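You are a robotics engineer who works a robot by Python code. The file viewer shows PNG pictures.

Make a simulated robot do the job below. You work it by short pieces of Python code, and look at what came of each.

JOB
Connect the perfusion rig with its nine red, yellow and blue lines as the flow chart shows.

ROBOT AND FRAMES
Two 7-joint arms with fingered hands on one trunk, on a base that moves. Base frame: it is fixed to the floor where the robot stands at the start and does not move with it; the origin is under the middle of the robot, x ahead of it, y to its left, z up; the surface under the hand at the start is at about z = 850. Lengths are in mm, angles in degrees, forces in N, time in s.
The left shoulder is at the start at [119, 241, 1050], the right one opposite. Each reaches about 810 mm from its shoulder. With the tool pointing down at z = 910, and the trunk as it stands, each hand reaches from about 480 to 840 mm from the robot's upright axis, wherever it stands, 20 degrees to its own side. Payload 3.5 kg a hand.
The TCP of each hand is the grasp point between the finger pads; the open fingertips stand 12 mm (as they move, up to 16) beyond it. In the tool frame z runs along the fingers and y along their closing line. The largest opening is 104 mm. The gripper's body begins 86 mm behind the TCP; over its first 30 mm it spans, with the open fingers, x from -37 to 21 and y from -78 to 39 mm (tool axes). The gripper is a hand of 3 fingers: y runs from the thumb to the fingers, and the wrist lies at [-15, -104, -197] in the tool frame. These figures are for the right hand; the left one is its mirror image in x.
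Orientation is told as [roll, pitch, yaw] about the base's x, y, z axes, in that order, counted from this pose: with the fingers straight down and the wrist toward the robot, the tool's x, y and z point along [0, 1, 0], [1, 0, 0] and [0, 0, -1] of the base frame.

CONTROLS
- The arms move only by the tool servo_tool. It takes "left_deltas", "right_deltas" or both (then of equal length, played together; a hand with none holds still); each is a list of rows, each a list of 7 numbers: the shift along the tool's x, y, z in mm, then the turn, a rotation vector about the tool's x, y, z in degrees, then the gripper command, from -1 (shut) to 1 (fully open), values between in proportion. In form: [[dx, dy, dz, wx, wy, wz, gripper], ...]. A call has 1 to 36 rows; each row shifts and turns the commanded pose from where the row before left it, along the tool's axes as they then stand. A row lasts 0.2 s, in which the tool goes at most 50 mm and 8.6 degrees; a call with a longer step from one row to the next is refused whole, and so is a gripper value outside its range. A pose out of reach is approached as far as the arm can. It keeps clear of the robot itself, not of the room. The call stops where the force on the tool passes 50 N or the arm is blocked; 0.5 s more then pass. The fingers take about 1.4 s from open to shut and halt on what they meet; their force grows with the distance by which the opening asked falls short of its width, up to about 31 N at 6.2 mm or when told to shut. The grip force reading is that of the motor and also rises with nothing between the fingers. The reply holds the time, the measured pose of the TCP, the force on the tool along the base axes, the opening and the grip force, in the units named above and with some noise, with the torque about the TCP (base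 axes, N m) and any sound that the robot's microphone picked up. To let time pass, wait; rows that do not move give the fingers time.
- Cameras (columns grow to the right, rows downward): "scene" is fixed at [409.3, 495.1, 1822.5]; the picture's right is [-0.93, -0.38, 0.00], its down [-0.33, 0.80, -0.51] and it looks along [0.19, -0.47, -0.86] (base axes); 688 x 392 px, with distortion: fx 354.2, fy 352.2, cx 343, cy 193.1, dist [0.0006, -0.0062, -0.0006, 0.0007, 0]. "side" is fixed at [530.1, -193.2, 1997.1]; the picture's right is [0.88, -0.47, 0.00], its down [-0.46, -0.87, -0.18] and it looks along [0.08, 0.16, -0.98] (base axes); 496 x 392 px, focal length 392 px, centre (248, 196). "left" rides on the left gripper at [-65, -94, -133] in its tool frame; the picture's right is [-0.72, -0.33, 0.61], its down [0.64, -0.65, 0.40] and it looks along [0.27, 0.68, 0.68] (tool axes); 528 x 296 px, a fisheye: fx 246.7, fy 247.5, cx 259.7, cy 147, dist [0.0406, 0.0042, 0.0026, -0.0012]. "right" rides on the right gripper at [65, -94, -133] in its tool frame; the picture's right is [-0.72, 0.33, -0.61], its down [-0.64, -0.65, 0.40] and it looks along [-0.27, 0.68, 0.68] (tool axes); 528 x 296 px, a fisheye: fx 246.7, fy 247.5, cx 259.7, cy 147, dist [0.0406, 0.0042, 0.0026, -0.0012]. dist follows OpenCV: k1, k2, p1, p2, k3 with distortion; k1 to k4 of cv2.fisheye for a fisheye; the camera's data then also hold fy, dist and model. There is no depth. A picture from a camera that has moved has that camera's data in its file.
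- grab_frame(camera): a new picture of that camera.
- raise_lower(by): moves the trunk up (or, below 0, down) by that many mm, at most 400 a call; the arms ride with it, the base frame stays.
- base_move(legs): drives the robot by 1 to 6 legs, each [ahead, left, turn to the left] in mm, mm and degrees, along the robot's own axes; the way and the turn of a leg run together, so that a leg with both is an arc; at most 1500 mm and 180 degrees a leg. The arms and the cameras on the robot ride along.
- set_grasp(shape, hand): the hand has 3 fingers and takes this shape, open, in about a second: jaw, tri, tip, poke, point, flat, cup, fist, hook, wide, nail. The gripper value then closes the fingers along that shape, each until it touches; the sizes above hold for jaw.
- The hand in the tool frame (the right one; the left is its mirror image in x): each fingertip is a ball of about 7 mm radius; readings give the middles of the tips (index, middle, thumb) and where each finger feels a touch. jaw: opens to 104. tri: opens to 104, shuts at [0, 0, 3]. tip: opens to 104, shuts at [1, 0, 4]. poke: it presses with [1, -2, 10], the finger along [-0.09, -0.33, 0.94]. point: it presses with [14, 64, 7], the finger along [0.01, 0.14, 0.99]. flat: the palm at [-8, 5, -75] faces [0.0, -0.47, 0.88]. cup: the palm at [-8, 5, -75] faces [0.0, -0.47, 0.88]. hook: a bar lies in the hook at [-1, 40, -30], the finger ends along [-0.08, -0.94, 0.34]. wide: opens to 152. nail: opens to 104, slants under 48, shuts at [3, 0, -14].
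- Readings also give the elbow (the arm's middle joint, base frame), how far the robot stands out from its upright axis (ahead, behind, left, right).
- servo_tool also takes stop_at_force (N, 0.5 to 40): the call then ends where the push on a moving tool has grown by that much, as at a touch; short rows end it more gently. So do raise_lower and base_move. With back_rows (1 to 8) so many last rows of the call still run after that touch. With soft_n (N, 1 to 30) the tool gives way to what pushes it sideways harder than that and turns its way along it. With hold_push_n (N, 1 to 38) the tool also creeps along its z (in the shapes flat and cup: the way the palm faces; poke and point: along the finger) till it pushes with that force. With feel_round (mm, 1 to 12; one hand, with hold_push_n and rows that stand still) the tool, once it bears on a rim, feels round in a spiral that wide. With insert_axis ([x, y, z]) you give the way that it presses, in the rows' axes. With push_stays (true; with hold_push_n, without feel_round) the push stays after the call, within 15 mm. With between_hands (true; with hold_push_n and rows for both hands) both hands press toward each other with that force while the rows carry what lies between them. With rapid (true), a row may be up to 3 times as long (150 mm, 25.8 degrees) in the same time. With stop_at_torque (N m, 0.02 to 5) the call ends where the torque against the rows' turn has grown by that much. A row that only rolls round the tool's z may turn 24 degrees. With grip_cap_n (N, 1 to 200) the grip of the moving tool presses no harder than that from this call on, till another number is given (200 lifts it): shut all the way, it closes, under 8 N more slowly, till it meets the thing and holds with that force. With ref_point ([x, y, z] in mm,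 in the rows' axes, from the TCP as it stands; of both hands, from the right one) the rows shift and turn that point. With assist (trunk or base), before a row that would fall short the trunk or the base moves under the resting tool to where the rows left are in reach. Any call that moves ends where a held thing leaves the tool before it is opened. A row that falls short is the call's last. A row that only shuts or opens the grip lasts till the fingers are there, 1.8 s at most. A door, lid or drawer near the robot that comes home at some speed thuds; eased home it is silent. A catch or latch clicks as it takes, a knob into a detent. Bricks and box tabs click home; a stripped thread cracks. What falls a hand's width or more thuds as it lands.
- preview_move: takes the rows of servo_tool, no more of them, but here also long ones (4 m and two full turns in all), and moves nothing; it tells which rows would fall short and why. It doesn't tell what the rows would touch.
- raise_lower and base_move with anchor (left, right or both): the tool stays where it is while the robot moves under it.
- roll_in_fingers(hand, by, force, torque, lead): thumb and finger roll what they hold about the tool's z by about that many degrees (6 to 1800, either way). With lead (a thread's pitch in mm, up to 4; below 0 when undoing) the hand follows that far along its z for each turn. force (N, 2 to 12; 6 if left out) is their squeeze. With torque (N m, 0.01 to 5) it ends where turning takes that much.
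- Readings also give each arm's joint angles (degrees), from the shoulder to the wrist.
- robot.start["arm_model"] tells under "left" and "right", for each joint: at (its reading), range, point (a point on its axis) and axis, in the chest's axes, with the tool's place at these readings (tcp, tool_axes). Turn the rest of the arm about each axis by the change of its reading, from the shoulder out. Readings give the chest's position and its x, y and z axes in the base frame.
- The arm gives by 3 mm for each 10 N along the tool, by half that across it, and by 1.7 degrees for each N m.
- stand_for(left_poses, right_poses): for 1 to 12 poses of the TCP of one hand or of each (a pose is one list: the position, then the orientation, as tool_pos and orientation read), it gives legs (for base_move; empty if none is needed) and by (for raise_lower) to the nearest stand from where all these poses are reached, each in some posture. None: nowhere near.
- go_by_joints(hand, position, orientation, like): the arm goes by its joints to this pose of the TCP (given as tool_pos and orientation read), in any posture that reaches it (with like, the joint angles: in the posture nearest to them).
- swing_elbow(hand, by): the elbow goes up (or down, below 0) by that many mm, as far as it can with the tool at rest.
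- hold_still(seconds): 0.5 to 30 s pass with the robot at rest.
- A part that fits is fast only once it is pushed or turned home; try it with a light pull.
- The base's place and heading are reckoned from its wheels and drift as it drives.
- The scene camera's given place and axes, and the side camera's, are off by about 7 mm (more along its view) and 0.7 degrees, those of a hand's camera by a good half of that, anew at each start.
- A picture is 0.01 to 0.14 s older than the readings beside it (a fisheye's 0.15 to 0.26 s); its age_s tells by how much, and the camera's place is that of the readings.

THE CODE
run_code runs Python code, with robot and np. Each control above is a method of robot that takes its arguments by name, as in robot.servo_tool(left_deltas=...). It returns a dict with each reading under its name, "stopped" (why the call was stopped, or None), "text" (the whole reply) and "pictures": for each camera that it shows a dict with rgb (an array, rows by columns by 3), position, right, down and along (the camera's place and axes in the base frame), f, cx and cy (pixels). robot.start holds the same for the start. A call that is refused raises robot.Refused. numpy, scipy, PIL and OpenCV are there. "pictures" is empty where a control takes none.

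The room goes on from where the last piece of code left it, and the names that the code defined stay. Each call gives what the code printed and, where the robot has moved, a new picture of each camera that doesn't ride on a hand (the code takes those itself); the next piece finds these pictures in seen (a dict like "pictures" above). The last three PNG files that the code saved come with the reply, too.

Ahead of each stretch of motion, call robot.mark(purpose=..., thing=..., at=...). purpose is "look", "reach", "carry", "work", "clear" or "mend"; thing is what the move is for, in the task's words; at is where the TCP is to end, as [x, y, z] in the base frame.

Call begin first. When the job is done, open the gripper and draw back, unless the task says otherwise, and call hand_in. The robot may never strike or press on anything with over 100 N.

Request:
begin()

```text
The code runs in /workdir/runs/start0.
t: 0.0
left_tool_pos: [426.9, 201.7, 1220.1]
left_orientation: [0.0, 0.0, 0.0]
left_wrist_force: [-0.2, 0.1, 0.1]
left_ft_torque: [0.03, 0.02, -0.02]
left_grip_width: 103.8
left_grasp_force: 0.0
left_shape: jaw
left_fingertips: [[-5.8, 58.4, 3.2], [10.1, 58.5, 3.4], [0.2, -59.0, 2.3]]
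left_joint angles: [151.9, 41.9, -69.0, 99.3, 101.8, -115.2, 61.3]
left_elbow: [283.1, 424.2, 1233.7]
right_tool_pos: [547.0, -198.8, 1263.6]
right_orientation: [0.0, 0.0, 0.0]
right_wrist_force: [0.1, -1.0, -0.7]
right_ft_torque: [-0.02, 0.01, 0.01]
right_grip_width: 103.6
right_grasp_force: 0.0
right_shape: jaw
right_fingertips: [[6.4, 58.7, 3.3], [-11.4, 59.1, 3.5], [0.5, -59.4, 1.9]]
right_joint angles: [144.6, 24.8, -63.1, 63.6, 78.3, -115.2, 36.5]
right_elbow: [335.9, -345.0, 1237.9]
trunk travel left (down, up): [-150.0, 604.0]
robot x, y, heading: [-0.9, 2.8, 0.1]
stands out: [623.0, 240.0, 495.0, 420.0]
chest position: [100.4, -1.1, 1055.2]
chest axes: [[0.9606, 0.0, -0.2779], [0.0, 1.0, 0.0], [0.2779, 0.0, 0.9606]]
at 0 s; pictures: scene, side
```

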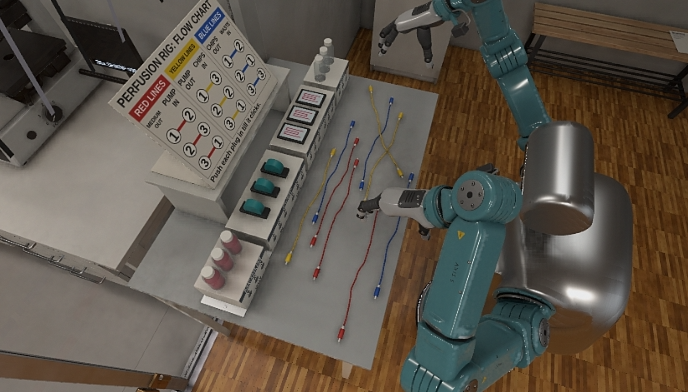

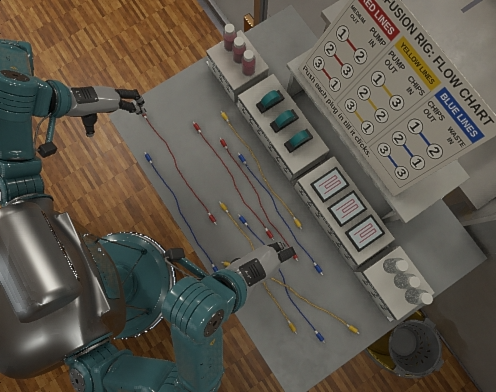

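```python
import numpy as np, cv2, json
from PIL import Image
print(robot.start.keys())
P={}
for c in ['scene','side','left','right']:
    r=robot.grab_frame(camera=c)
    P[c]=r['pictures'][c]
    print(c,{k:v for k,v in P[c].items() if k!='rgb'})
def up(img,f,name,box=None):
    im=Image.fromarray(img)
    if box: im=im.crop(box)
    im=im.resize((int(im.width*f),int(im.height*f)),Image.LANCZOS)
    im.save(name)
up(P['scene']['rgb'],4,'a.png',(90,0,450,392))
up(P['side']['rgb'],4,'b.png',(100,0,496,392))
up(np.vstack([P['left']['rgb'],P['right']['rgb']]),2.5,'c.png')
print(json.dumps(robot.start['arm_model']))
```

```text
dict_keys(['stopped', 'text', 't', 'left_tool_pos', 'left_orientation', 'left_wrist_force', 'left_ft_torque', 'left_grip_width', 'left_grasp_force', 'left_shape', 'left_fingertips', 'left_joint angles', 'left_elbow', 'right_tool_pos', 'right_orientation', 'right_wrist_force', 'right_ft_torque', 'right_grip_width', 'right_grasp_force', 'right_shape', 'right_fingertips', 'right_joint angles', 'right_elbow', 'trunk travel left (down, up)', 'robot x, y, heading', 'stands out', 'chest position', 'chest axes', 'pictures', 'arm_model'])
scene {'position': array([ 409.3,  495.1, 1822.5]), 'right': array([-0.9257, -0.3782,  0.    ]), 'down': array([-0.3256,  0.7968, -0.509 ]), 'along': array([ 0.1925, -0.4712, -0.8608]), 'f': 354.2, 'cx': 343.0, 'cy': 193.1, 'fy': 352.2, 'dist': array([ 0.0006, -0.0062, -0.0006,  0.0007,  0.    ]), 'model': 'radial', 'age_s': 0.038}
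side {'position': array([ 530.1, -193.2, 1997.1]), 'right': array([ 0.8834, -0.4687,  0.    ]), 'down': array([-0.4611, -0.8692, -0.1786]), 'along': array([ 0.0837,  0.1578, -0.9839]), 'f': 391.7, 'cx': 248.0, 'cy': 196.0, 'age_s': 0.04}
left {'position': array([ 333.1,  136. , 1352.1]), 'right': array([-0.3255, -0.7199, -0.613 ]), 'down': array([-0.6524,  0.6403, -0.4054]), 'along': array([ 0.6844,  0.268 , -0.6781]), 'f': 246.7, 'cx': 259.7, 'cy': 147.0, 'fy': 247.5, 'dist': array([ 0.0406,  0.0042,  0.0026, -0.0012]), 'model': 'fisheye', 'age_s': 0.249}
right {'position': array([ 450.7, -134.8, 1396.2]), 'right': array([ 0.3254, -0.721 ,  0.6116]), 'down': array([-0.6535, -0.639 , -0.4056]), 'along': array([ 0.6834, -0.2677, -0.6792]), 'f': 246.7, 'cx': 259.7, 'cy': 147.0, 'fy': 247.5, 'dist': array([ 0.0406,  0.0042,  0.0026, -0.0012]), 'model': 'fisheye', 'age_s': 0.184}
{"left": {"at": [151.89, 41.88, -69.0, 99.27, 101.76, -115.17, 61.26], "range": [[-66.0, 170.0], [-23.0, 147.0], [-147.0, 147.0], [2.0, 144.0], [-164.0, 164.0], [-115.0, 115.0], [-172.0, 172.0]], "point": [[20.0, 173.5, 0.0], [20.0, 240.5, 0.0], [51.8, 300.9, 59.4], [125.2, 421.9, 218.7], [128.0, 366.9, 294.4], [113.1, 216.6, 408.6], [157.1, 216.7, 375.6]], "axis": [[0.0, -1.0, 0.0], [-0.882, 0.0, 0.4712], [-0.3509, -0.6675, -0.6567], [0.9362, -0.2669, -0.2289], [0.0787, 0.7936, -0.6034], [-0.5262, -0.481, -0.7012], [-0.7998, -0.0002, 0.6003]], "slides": [false, false, false, false, false, false, false], "tcp": [268.2, 201.6, 248.1], "tool_axes": [[-0.0003, 1.0, 0.0], [0.9607, 0.0002, 0.2774], [0.2774, 0.0001, -0.9607]]}, "right": {"at": [144.64, 24.79, -63.08, 63.62, 78.26, -115.17, 36.53], "range": [[-66.0, 170.0], [-23.0, 147.0], [-147.0, 147.0], [2.0, 144.0], [-164.0, 164.0], [-115.0, 115.0], [-172.0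, 172.0]], "point": [[20.0, -173.5, 0.0], [20.0, -240.5, 0.0], [67.5, -278.5, 67.0], [174.1, -343.7, 239.6], [198.2, -316.9, 325.9], [216.5, -214.8, 484.4], [260.4, -214.9, 451.4]], "axis": [[0.0, -1.0, 0.0], [0.8155, 0.0, -0.5788], [0.5254, -0.4193, 0.7403], [-0.837, -0.411, 0.3613], [0.0966, 0.5388, 0.8369], [0.357, -0.8036, 0.4762], [0.7998, -0.0004, -0.6002]], "slides": [false, false, false, false, false, false, false], "tcp": [371.5, -199.8, 323.9], "tool_axes": [[0.0004, 1.0, -0.0001], [0.9607, -0.0004, 0.2775], [0.2775, -0.0002, -0.9607]]}}
at 0 s; pictures: a.png, b.png, c.png
```

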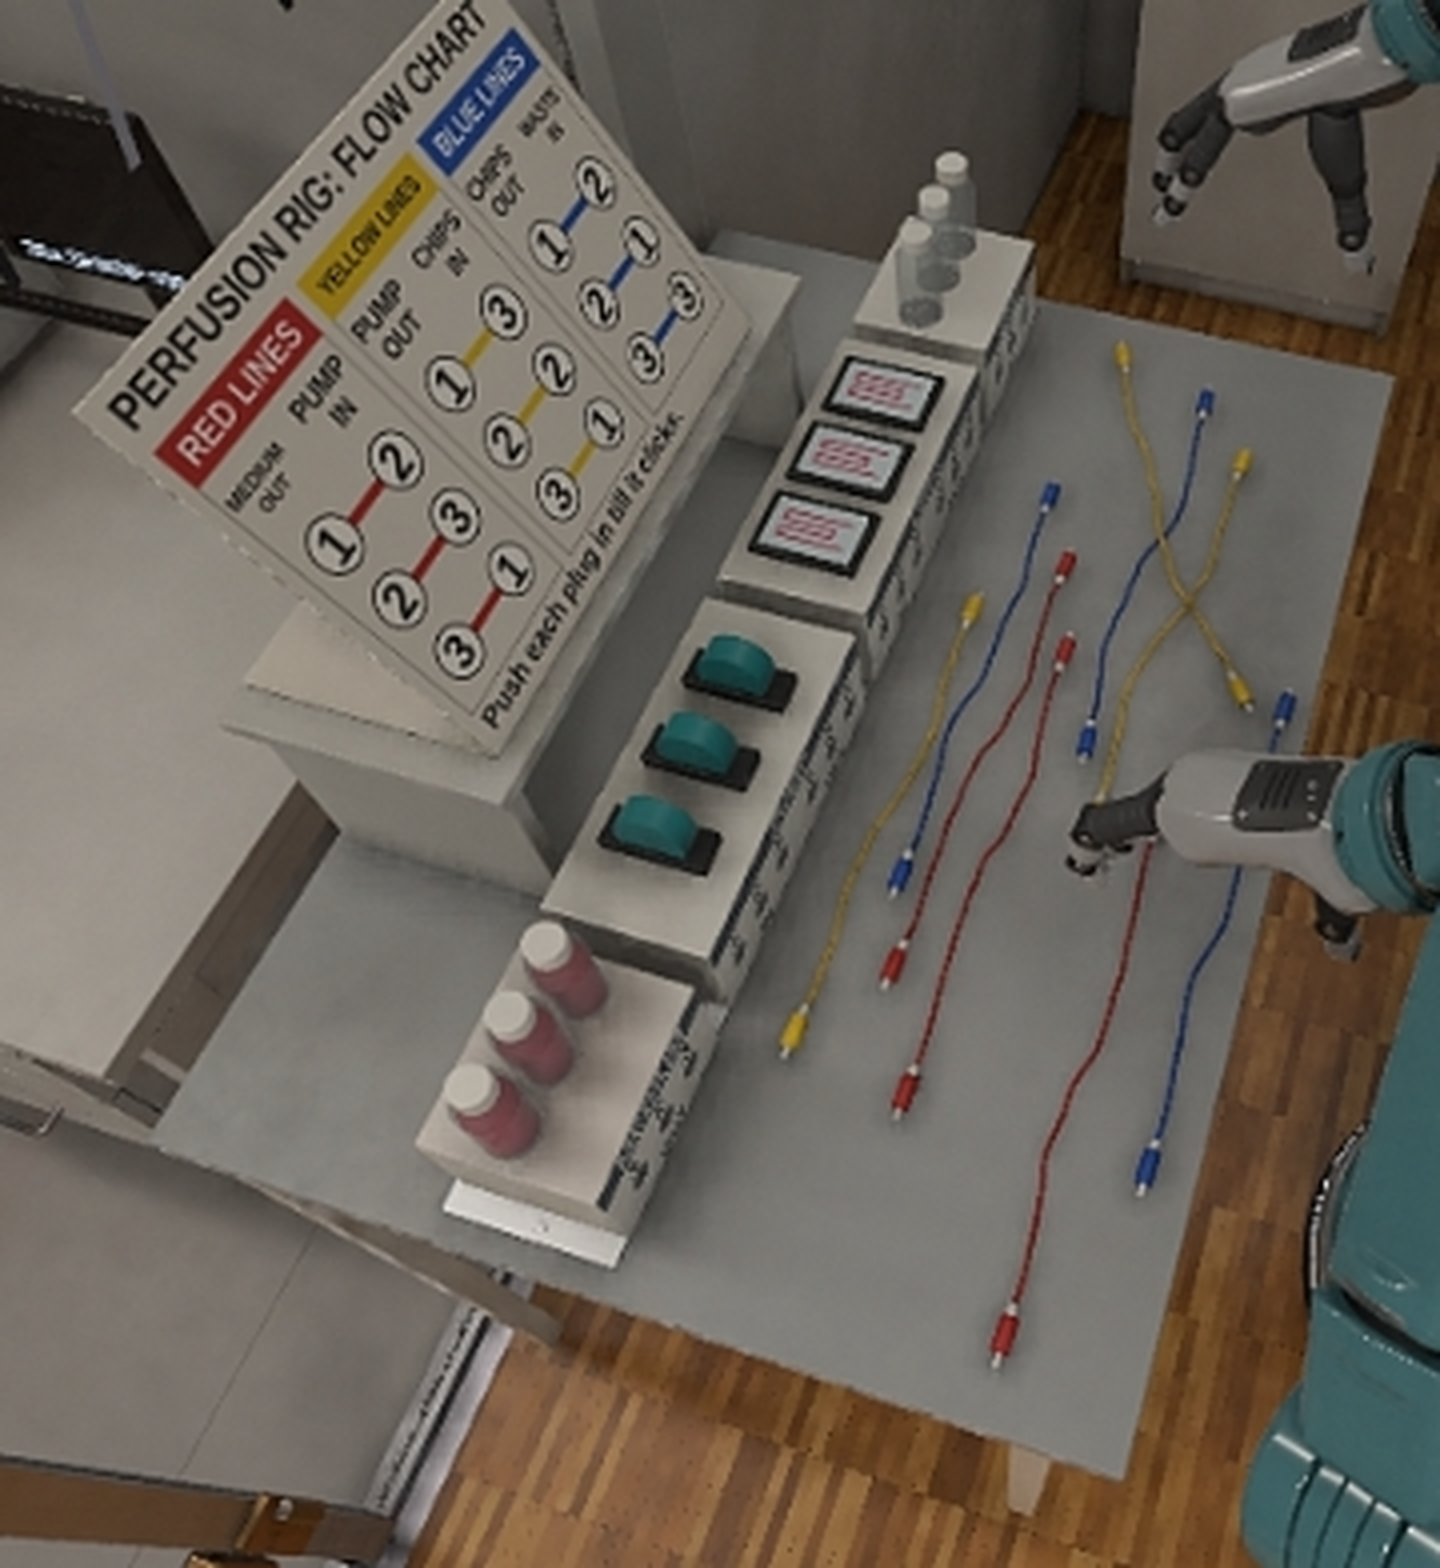

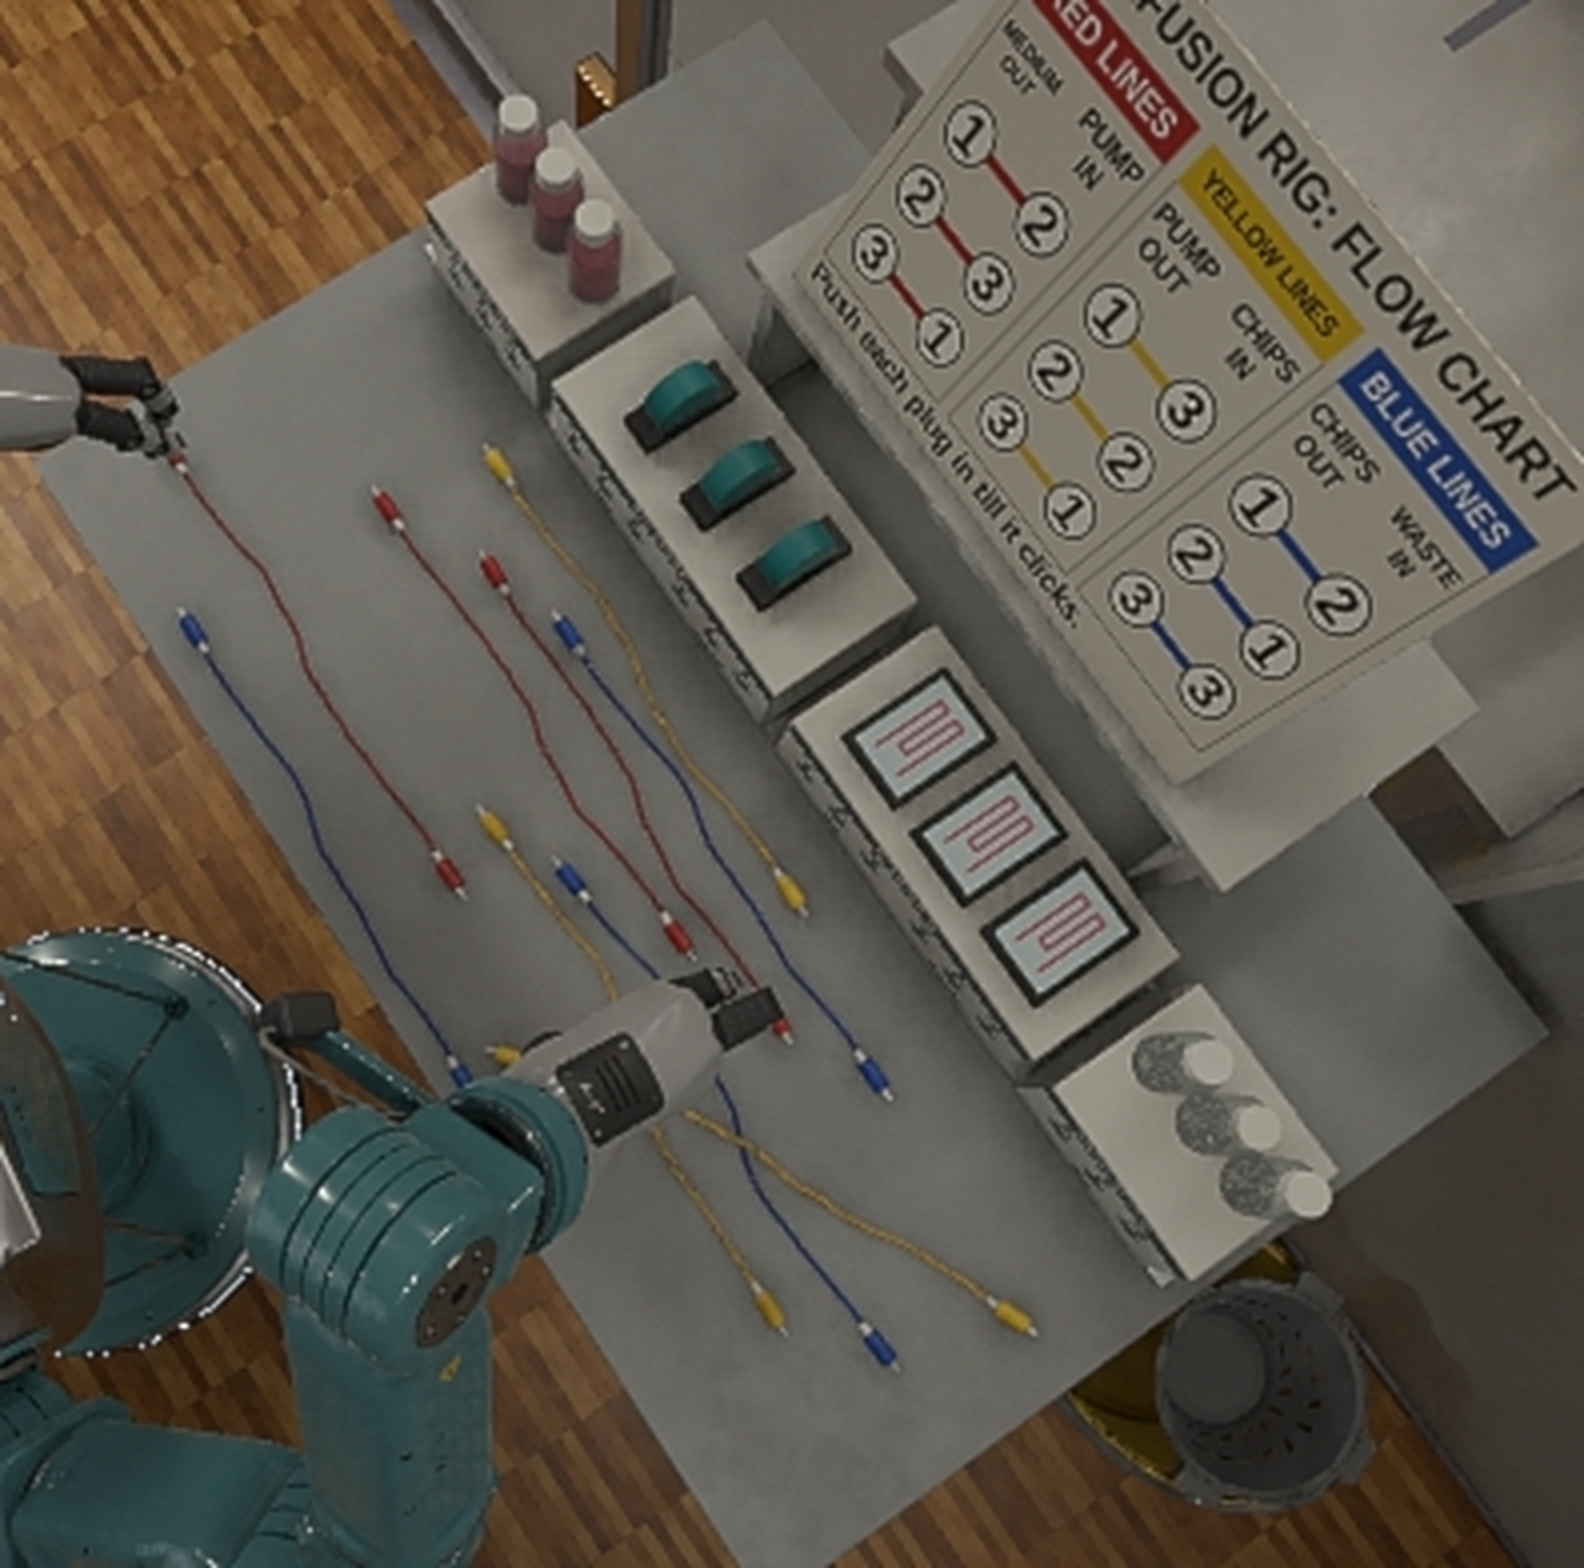

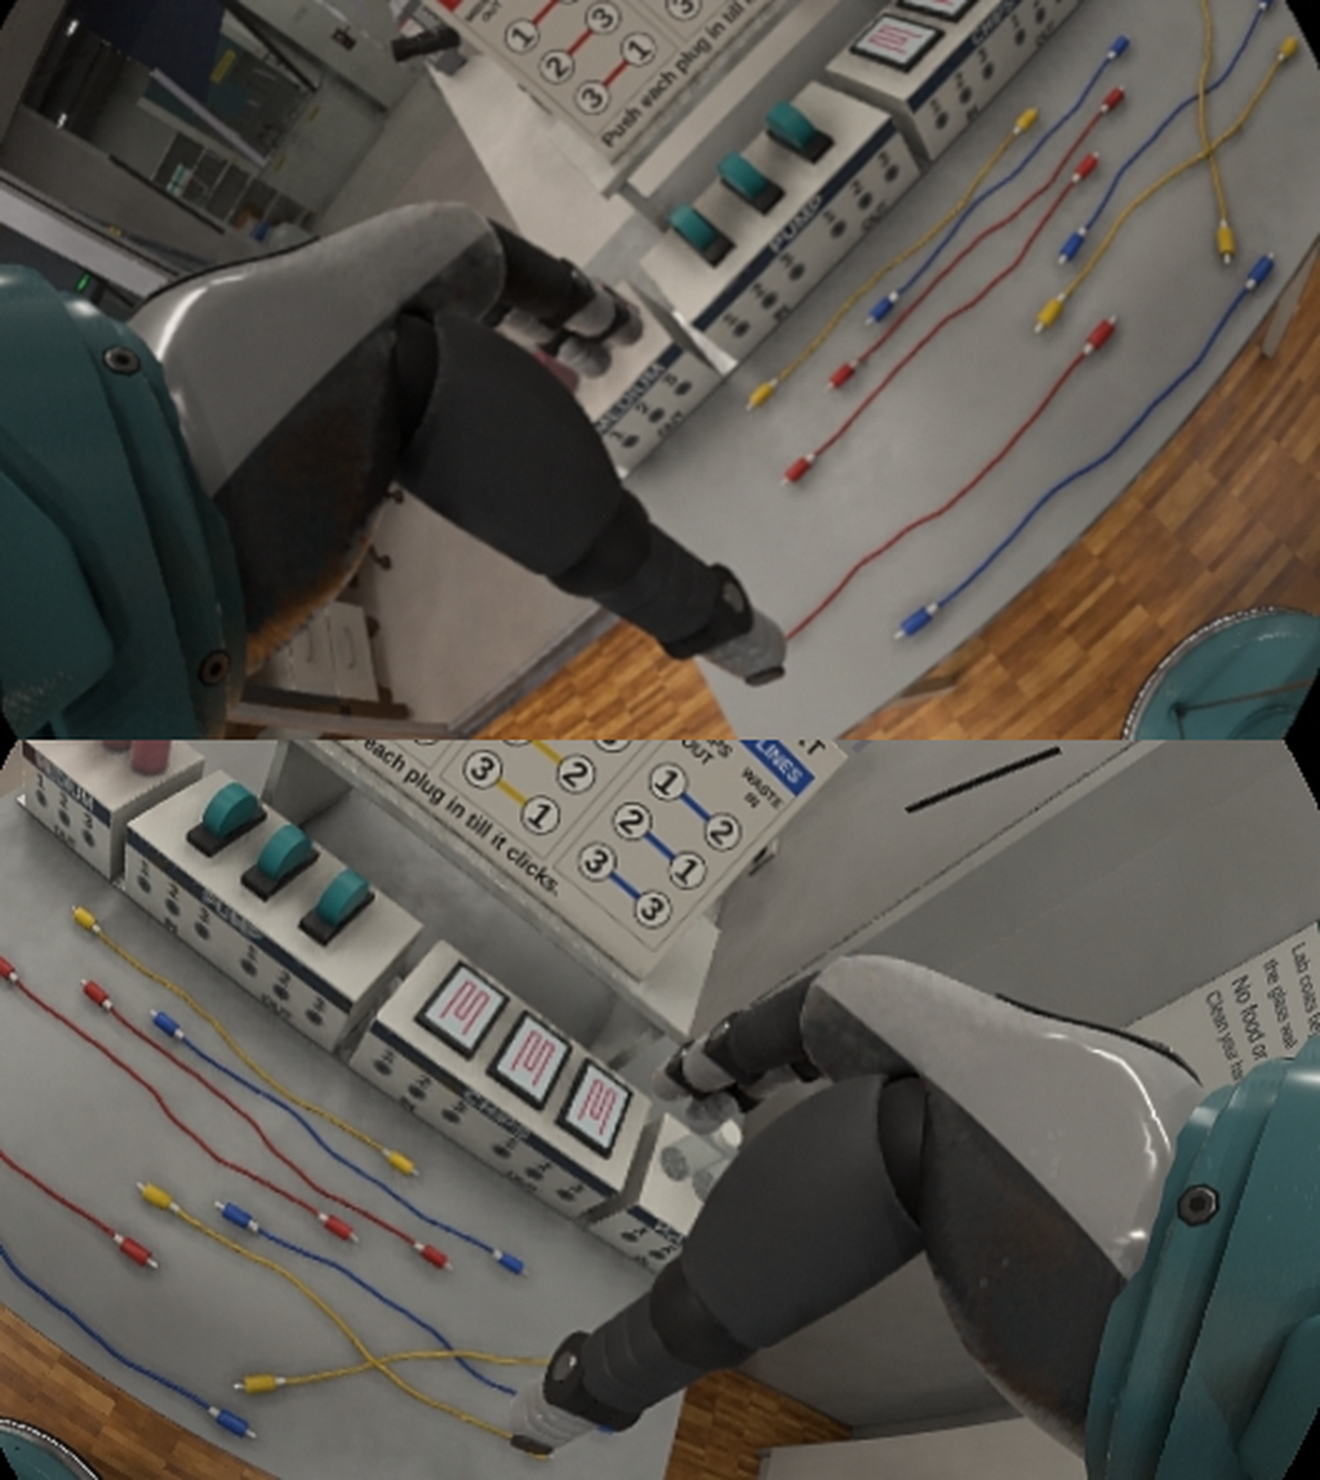

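```python
from scipy.spatial.transform import Rotation as Rot
from scipy.optimize import least_squares
import pickle, time
def grab(c,n=6):
    ps=[]
    for i in range(n):
        r=robot.grab_frame(camera=c); ps.append(r['pictures'][c])
    p=dict(ps[-1]); p['rgb']=np.clip(np.mean([q['rgb'].astype(float) for q in ps],0)+.5,0,255).astype(np.uint8)
    for k in ['position','right','down','along']:
        p[k]=np.mean([q[k] for q in ps],0)
    p['name']=c; p['r']={k:v for k,v in r.items() if k not in('pictures','text')}
    return p
t0=time.time()
P0={c:grab(c,12) for c in ['scene','side','left','right']}
print(time.time()-t0, P0['left']['r']['t'])
for c in P0: print(c,P0[c]['position'],P0[c]['along'])
up(P0['left']['rgb'],5,'a.png',(220,0,528,296))
up(P0['right']['rgb'],5,'b.png',(0,0,300,296))
```

```text
Traceback (most recent call last):
  File "code2", line 16, in <module>
    print(time.time()-t0, P0['left']['r']['t'])
                          ~~~~~~~~~~~~~~~^^^^^
KeyError: 't'
at 0 s; pictures: none, as the robot has not moved
```

```python
print(P0['left']['r'])
for c in P0: print(c,P0[c]['position'],P0[c]['along'])
up(P0['left']['rgb'],5,'a.png',(220,0,528,296))
up(P0['right']['rgb'],5,'b.png',(0,0,300,296))
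```

```text
{'stopped': None, 'taken': ''}
scene [ 409.3  495.1 1822.5] [ 0.1925 -0.4712 -0.8608]
side [ 530.1 -193.2 1997.1] [ 0.0837  0.1578 -0.9839]
left [ 333.1  136.  1352.1] [ 0.6844  0.268  -0.6781]
right [ 450.7 -134.8 1396.2] [ 0.6834 -0.2677 -0.6792]
at 0 s; pictures: a.png, b.png
```

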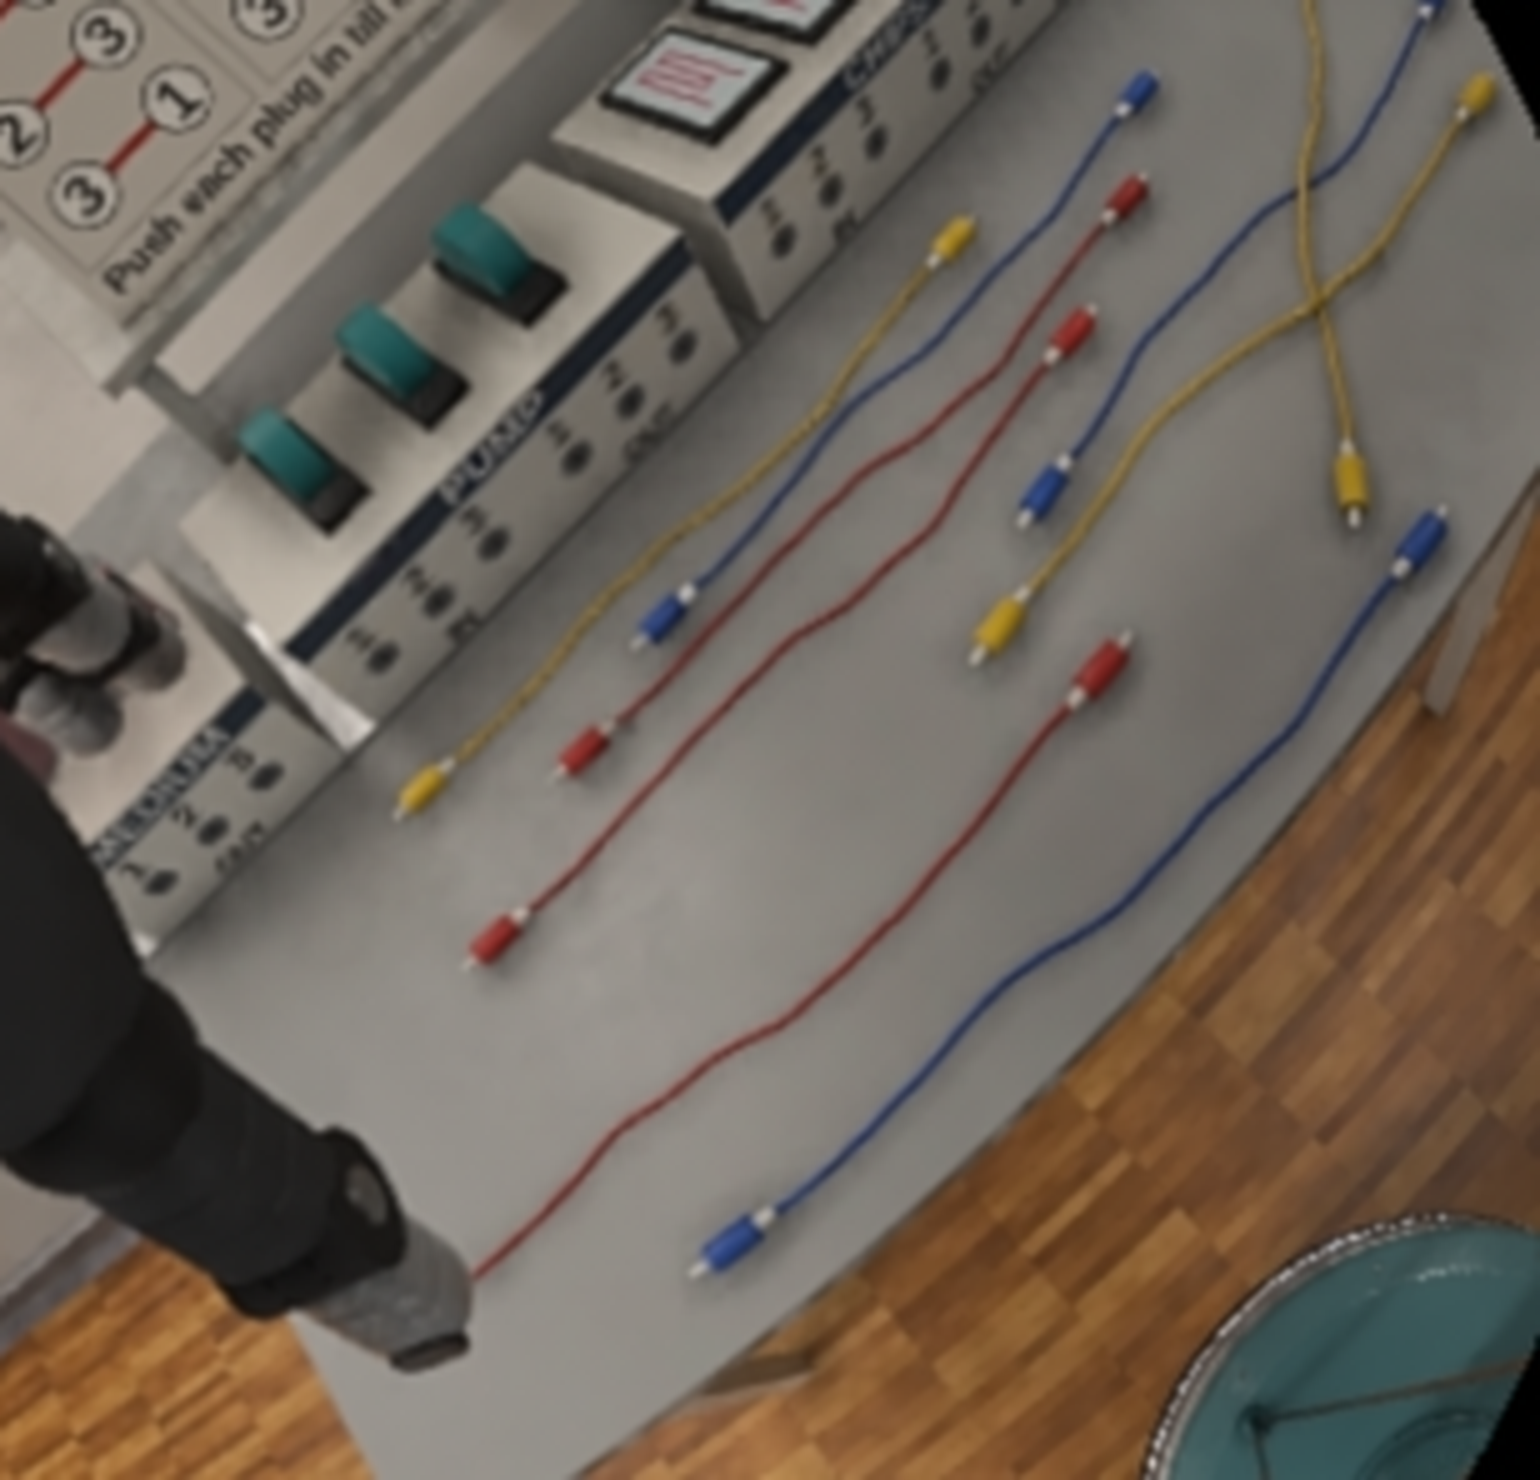

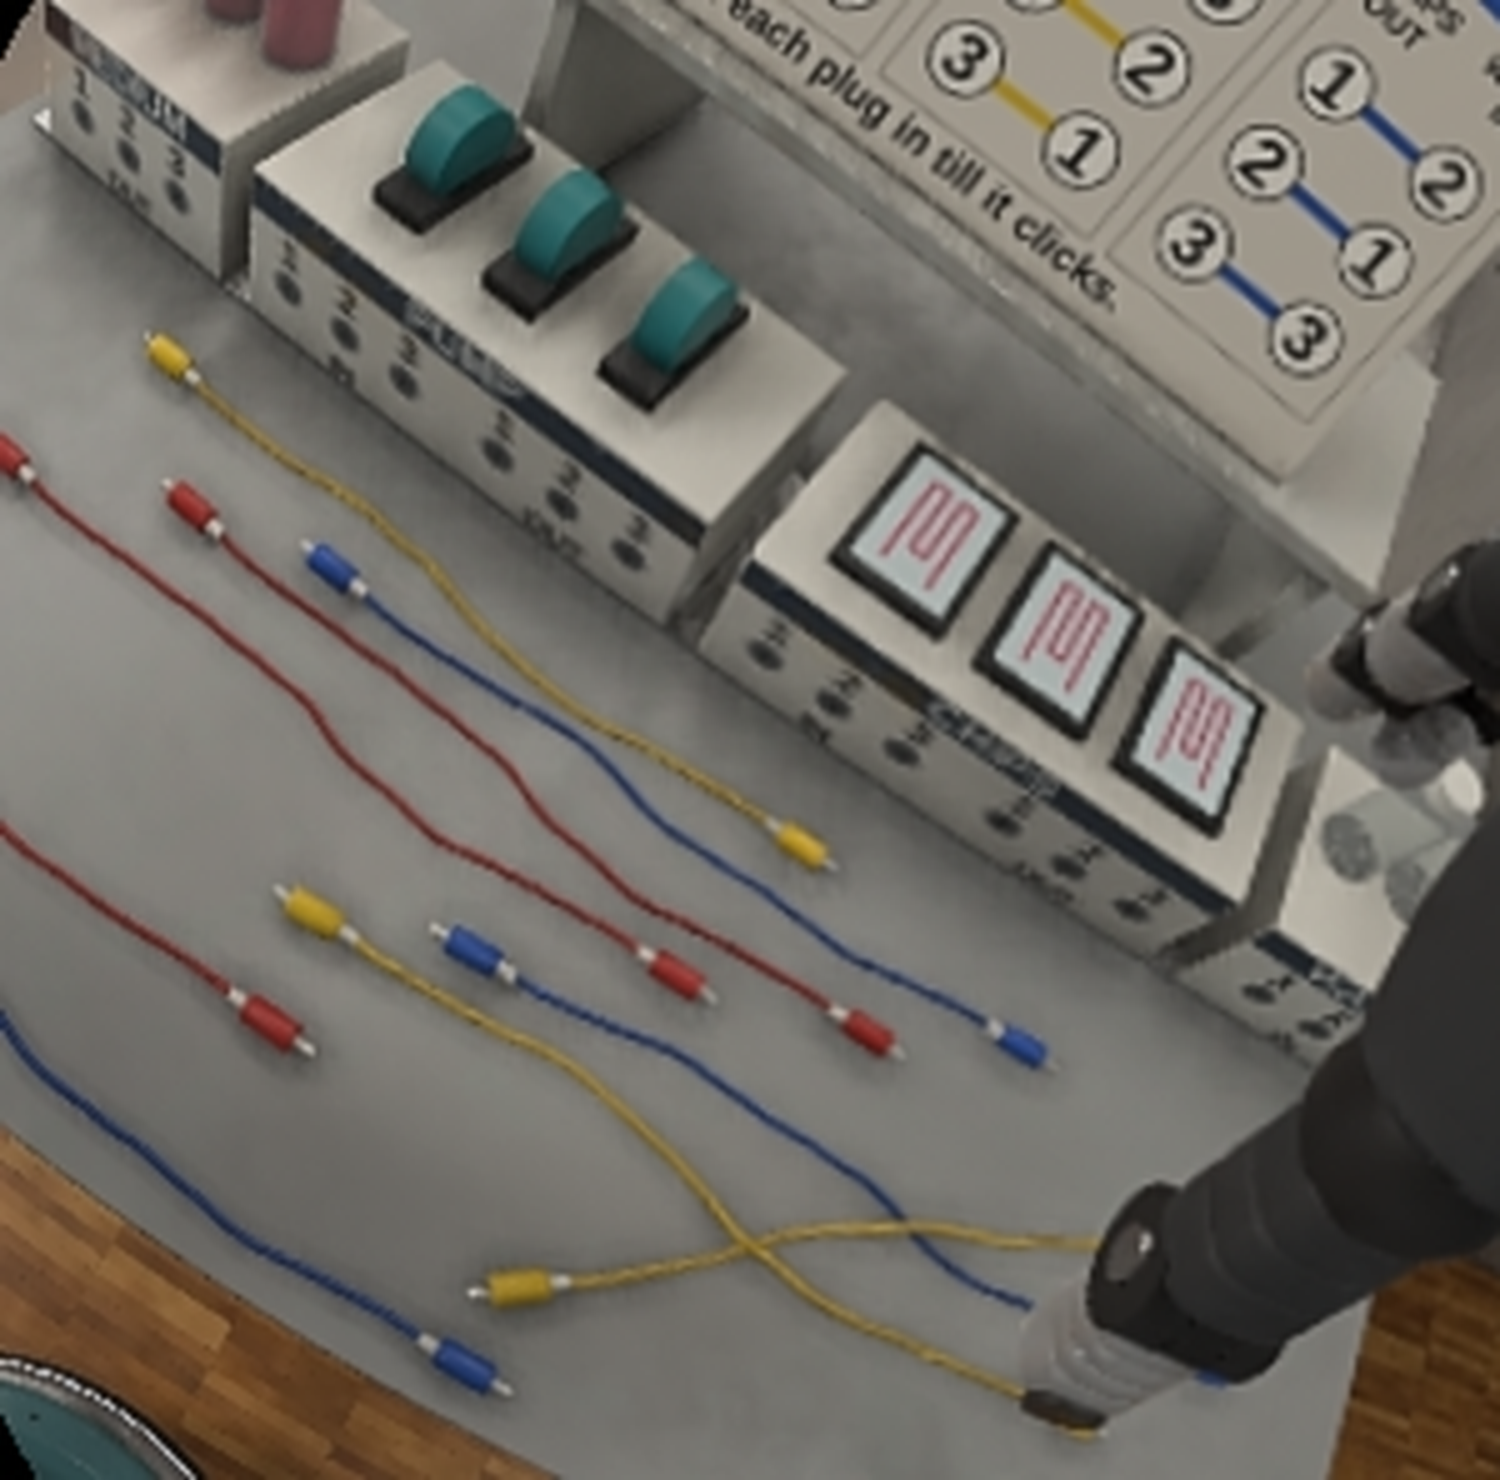

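```python
def camR(p): 
    R=np.array([p['right'],p['down'],p['along']]).T
    U,_,V=np.linalg.svd(R); return U@V
CORR={c:np.zeros(6) for c in ['scene','side','left','right']}
def campose(p,corr=None):
    c=CORR[p['name']] if corr is None else corr
    R=camR(p); return p['position']+R@c[:3], R@Rot.from_rotvec(np.radians(c[3:6])).as_matrix()
def projc(p,Xc):
    Xc=np.atleast_2d(Xc); fy=p.get('fy',p['f'])
    if p.get('model')=='fisheye':
        r=np.hypot(Xc[:,0],Xc[:,1])+1e-12; th=np.arctan2(r,Xc[:,2]); k=p['dist']
        td=th*(1+k[0]*th**2+k[1]*th**4+k[2]*th**6+k[3]*th**8)
        x=Xc[:,0]/r*td;y=Xc[:,1]/r*td
    else:
        x=Xc[:,0]/Xc[:,2];y=Xc[:,1]/Xc[:,2]
        if 'dist' in p:
            k1,k2,p1,p2,k3=p['dist'];r2=x*x+y*y;d=1+k1*r2+k2*r2**2+k3*r2**3
            x,y=x*d+2*p1*x*y+p2*(r2+2*x*x),y*d+p1*(r2+2*y*y)+2*p2*x*y
    return np.stack([p['f']*x+p['cx'],fy*y+p['cy']],1)
def proj(p,X,corr=None):
    o,R=campose(p,corr); X=np.array(X,float); u=projc(p,(np.atleast_2d(X)-o)@R)
    return u[0] if X.ndim==1 else u
def ray(p,uv,corr=None):
    o,R=campose(p,corr); fy=p.get('fy',p['f'])
    x=(uv[0]-p['cx'])/p['f'];y=(uv[1]-p['cy'])/fy
    if p.get('model')=='fisheye':
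        td=np.hypot(x,y)+1e-12;th=td;k=p['dist']
        for i in range(20): th=td/(1+k[0]*th**2+k[1]*th**4+k[2]*th**6+k[3]*th**8)
        d=np.array([x/td*np.sin(th),y/td*np.sin(th),np.cos(th)])
    else:
        x0,y0=x,y
        if 'dist' in p:
            k1,k2,p1,p2,k3=p['dist']
            for i in range(10):
                r2=x*x+y*y;dd=1+k1*r2+k2*r2**2+k3*r2**3
                x,y=(x0-2*p1*x*y-p2*(r2+2*x*x))/dd,(y0-p1*(r2+2*y*y)-2*p2*x*y)/dd
        d=np.array([x,y,1.]);d/=np.linalg.norm(d)
    return o,R@d
def onz(p,uv,z):
    o,d=ray(p,uv); return o+d*(z-o[2])/d[2]
def onplane(p,uv,pt,n):
    o,d=ray(p,uv); return o+d*((np.array(pt)-o)@n)/(d@n)
def tri(obs):
    A=np.zeros((3,3));b=np.zeros(3)
    for p,uv in obs:
        o,d=ray(p,uv);M=np.eye(3)-np.outer(d,d);A+=M;b+=M@o
    return np.linalg.solve(A,b)
from scipy import ndimage as ndi
def chroma(img,col):
    f=img.astype(float);r,g,b=f[...,0],f[...,1],f[...,2]
    if col=='r': return (r-np.maximum(g,b))-0.8*np.abs(g-b)
    if col=='y': return np.minimum(r,g)-b-0.3*np.abs(r-g)
    if col=='b': return b-np.maximum(r,g)
def topview(p,z=857,box=(250,900,-560,560),s=1.3):
    xs=np.arange(box[1],box[0],-1/s);ys=np.arange(box[3],box[2],-1/s)
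    Y,X=np.meshgrid(ys,xs);W=np.stack([X.ravel(),Y.ravel(),np.full(X.size,z)],1)
    u=proj(p,W).astype(np.float32).reshape(X.shape+(2,))
    return cv2.remap(p['rgb'],u[...,0],u[...,1],cv2.INTER_CUBIC)
def gridtop(im,box,s,step=50):
    im=im.copy()
    for x in range(int(np.ceil(box[0]/step))*step,int(box[1]),step):
        v=int((box[1]-x)*s);cv2.line(im,(0,v),(12,v),(0,255,0),1);cv2.putText(im,str(x),(14,v+4),0,0.4,(0,255,0),1)
    for y in range(int(np.ceil(box[2]/step))*step,int(box[3]),step):
        v=int((box[3]-y)*s);cv2.line(im,(v,0),(v,12),(0,255,0),1);cv2.putText(im,str(y),(v-12,24),0,0.4,(0,255,0),1)
    return im
box=(250,900,-560,560)
Image.fromarray(np.vstack([gridtop(topview(P0[c]),box,1.3) for c in ['scene','side']])).save('a.png')
```

```text
at 0 s; pictures: a.png
```

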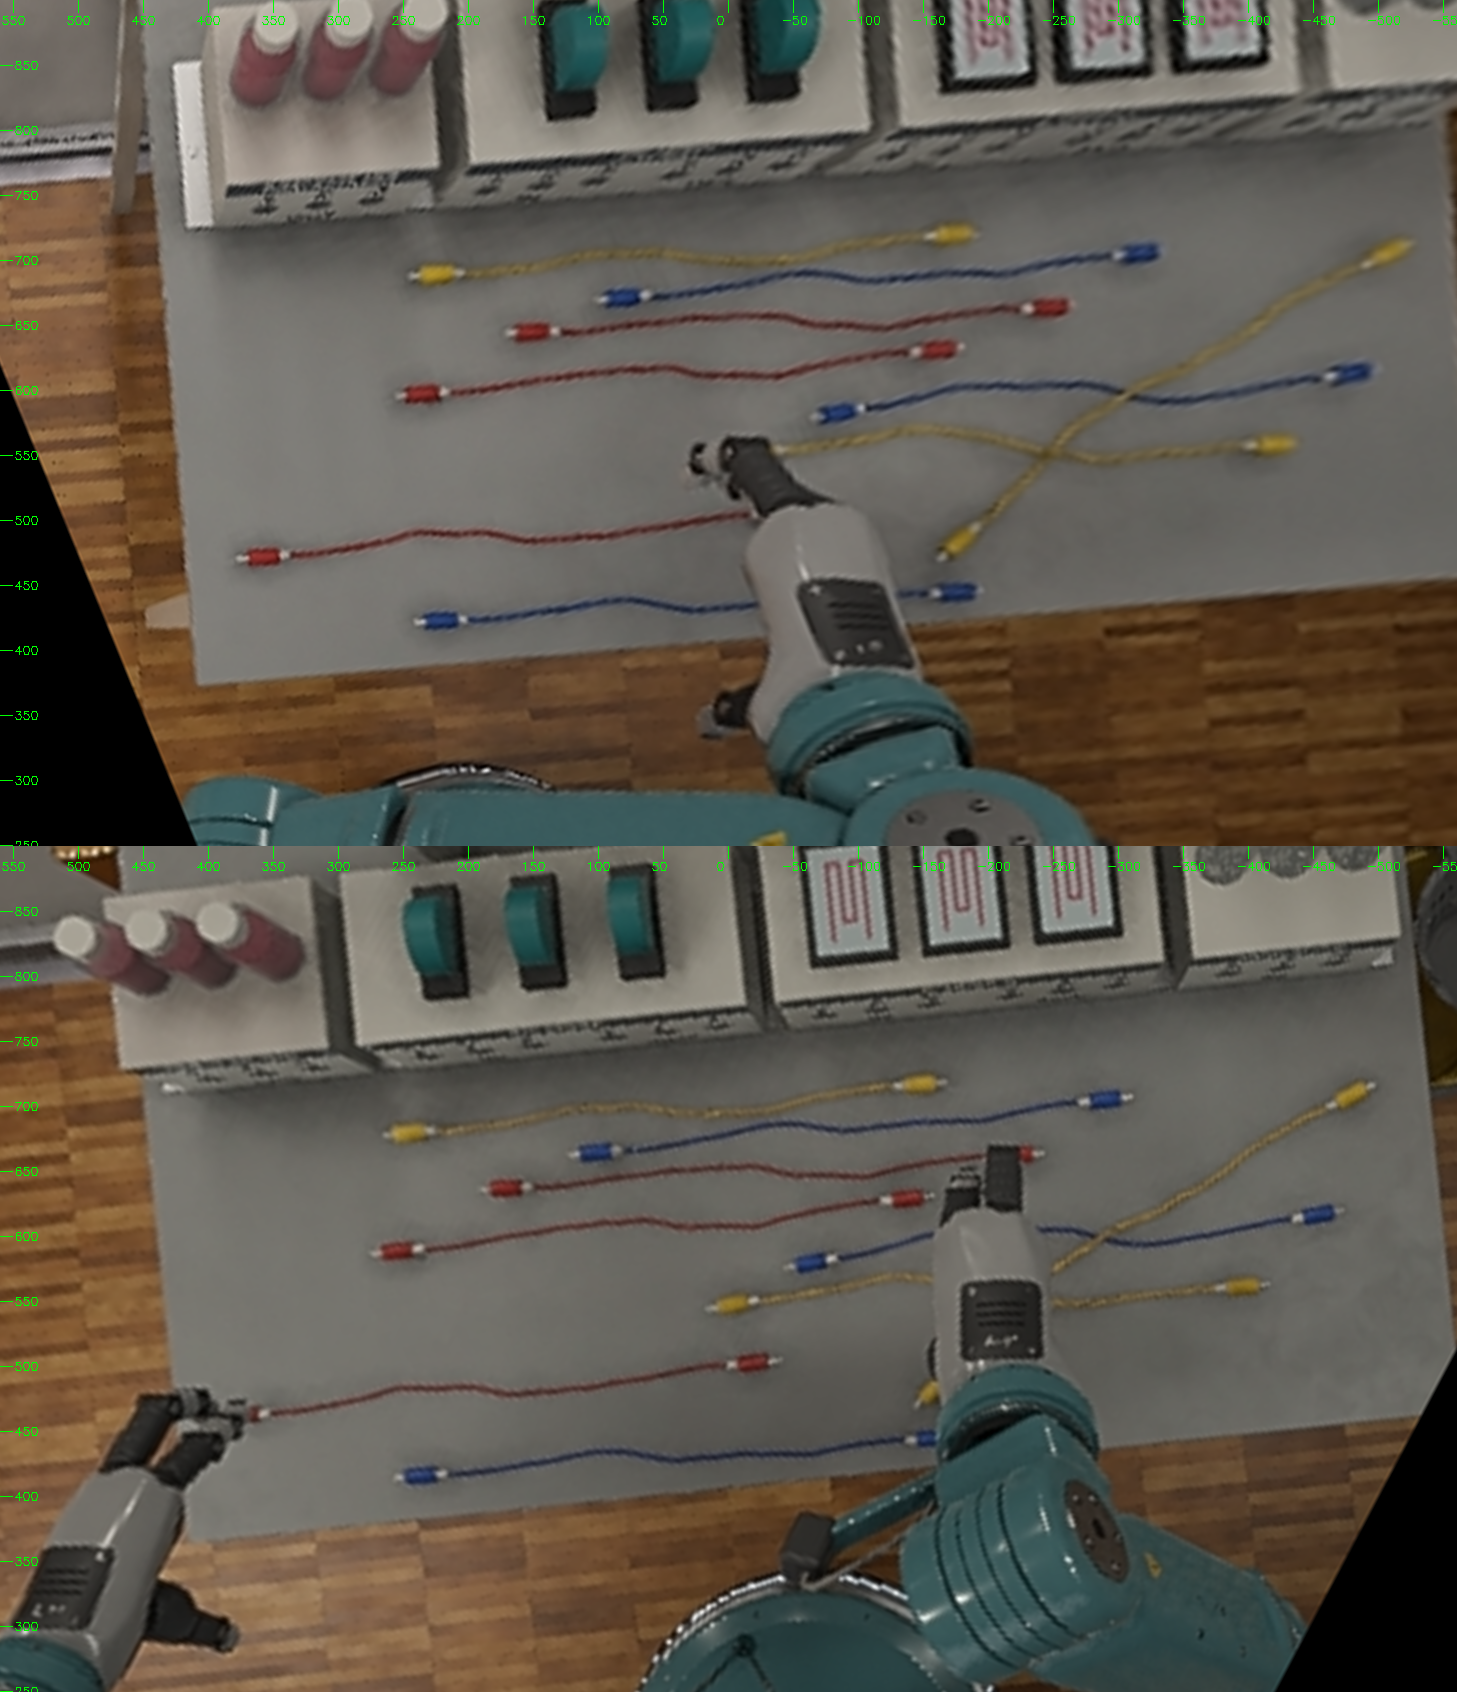

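```python
PL0={'Y1L':(688,235),'Y1R':(720,-160),'B1L':(668,90),'B1R':(705,-305),'R1L':(641,160),'R1R':(665,-235),'R2L':(593,245),'R2R':(630,-150),
'B2L':(581,-75),'B2R':(615,-465),'Y2L':(548,-10),'Y2R':(560,-410),'Y3L':(482,-170),'Y3R':(708,-495),'R3L':(468,365),'R3R':(503,-25),'B3L':(420,230),'B3R':(445,-165)}
def blob(p,uv,col,rad=12,S=4,thr=0.55):
    img=p['rgb'];H,W=img.shape[:2]
    x0,y0=int(round(uv[0]))-rad,int(round(uv[1]))-rad
    pad=cv2.copyMakeBorder(img,60,60,60,60,cv2.BORDER_CONSTANT,value=(100,100,100))
    if x0<-60 or y0<-60 or x0+2*rad+1>W+60 or y0+2*rad+1>H+60: return None
    cr=pad[y0+60:y0+60+2*rad+1,x0+60:x0+60+2*rad+1]
    cr=cv2.resize(cr,None,fx=S,fy=S,interpolation=cv2.INTER_CUBIC)
    ch=ndi.gaussian_filter(chroma(cr,col),S*0.5)
    if ch.max()<25: return None
    m=ch>ch.max()*thr
    dt=ndi.distance_transform_edt(m); k=int(dt.max()*0.6)
    m=cv2.morphologyEx(m.astype(np.uint8),cv2.MORPH_OPEN,cv2.getStructuringElement(cv2.MORPH_ELLIPSE,(2*k+1,2*k+1)))
    lab,n=ndi.label(m); best=None
    for i in range(1,n+1):
        yy,xx=np.nonzero(lab==i); c=np.array([xx.mean(),yy.mean()])
        u=(c+.5)/S-.5+[x0,y0]; d=np.linalg.norm(u-uv)
        if best is None or d<best[0]: best=(d,u,len(xx)/S/S)
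    return best[1],best[2]
OBS=[]
vis={}
for c in P0:
    im=cv2.resize(P0[c]['rgb'],None,fx=3,fy=3,interpolation=cv2.INTER_CUBIC)
    for k,xy in PL0.items():
        u=proj(P0[c],[*xy,857]); b=blob(P0[c],u,k[0].lower(),rad=14 if c in('left','right') else 11)
        if b is None: continue
        OBS.append((c,k,b[0]))
        cv2.circle(im,tuple(int(v) for v in (b[0]+.5)*3),2,(0,255,0),-1);cv2.putText(im,k,tuple(int(v) for v in (b[0]+.5)*3+8),0,.5,(255,255,255))
    vis[c]=im
Image.fromarray(np.vstack([vis['left'],vis['right']])).save('a.png')
Image.fromarray(np.hstack([vis['scene'][:,780:1350],vis['side'][:,350:1150]])).save('b.png')
```

```text
at 0 s; pictures: a.png, b.png
```

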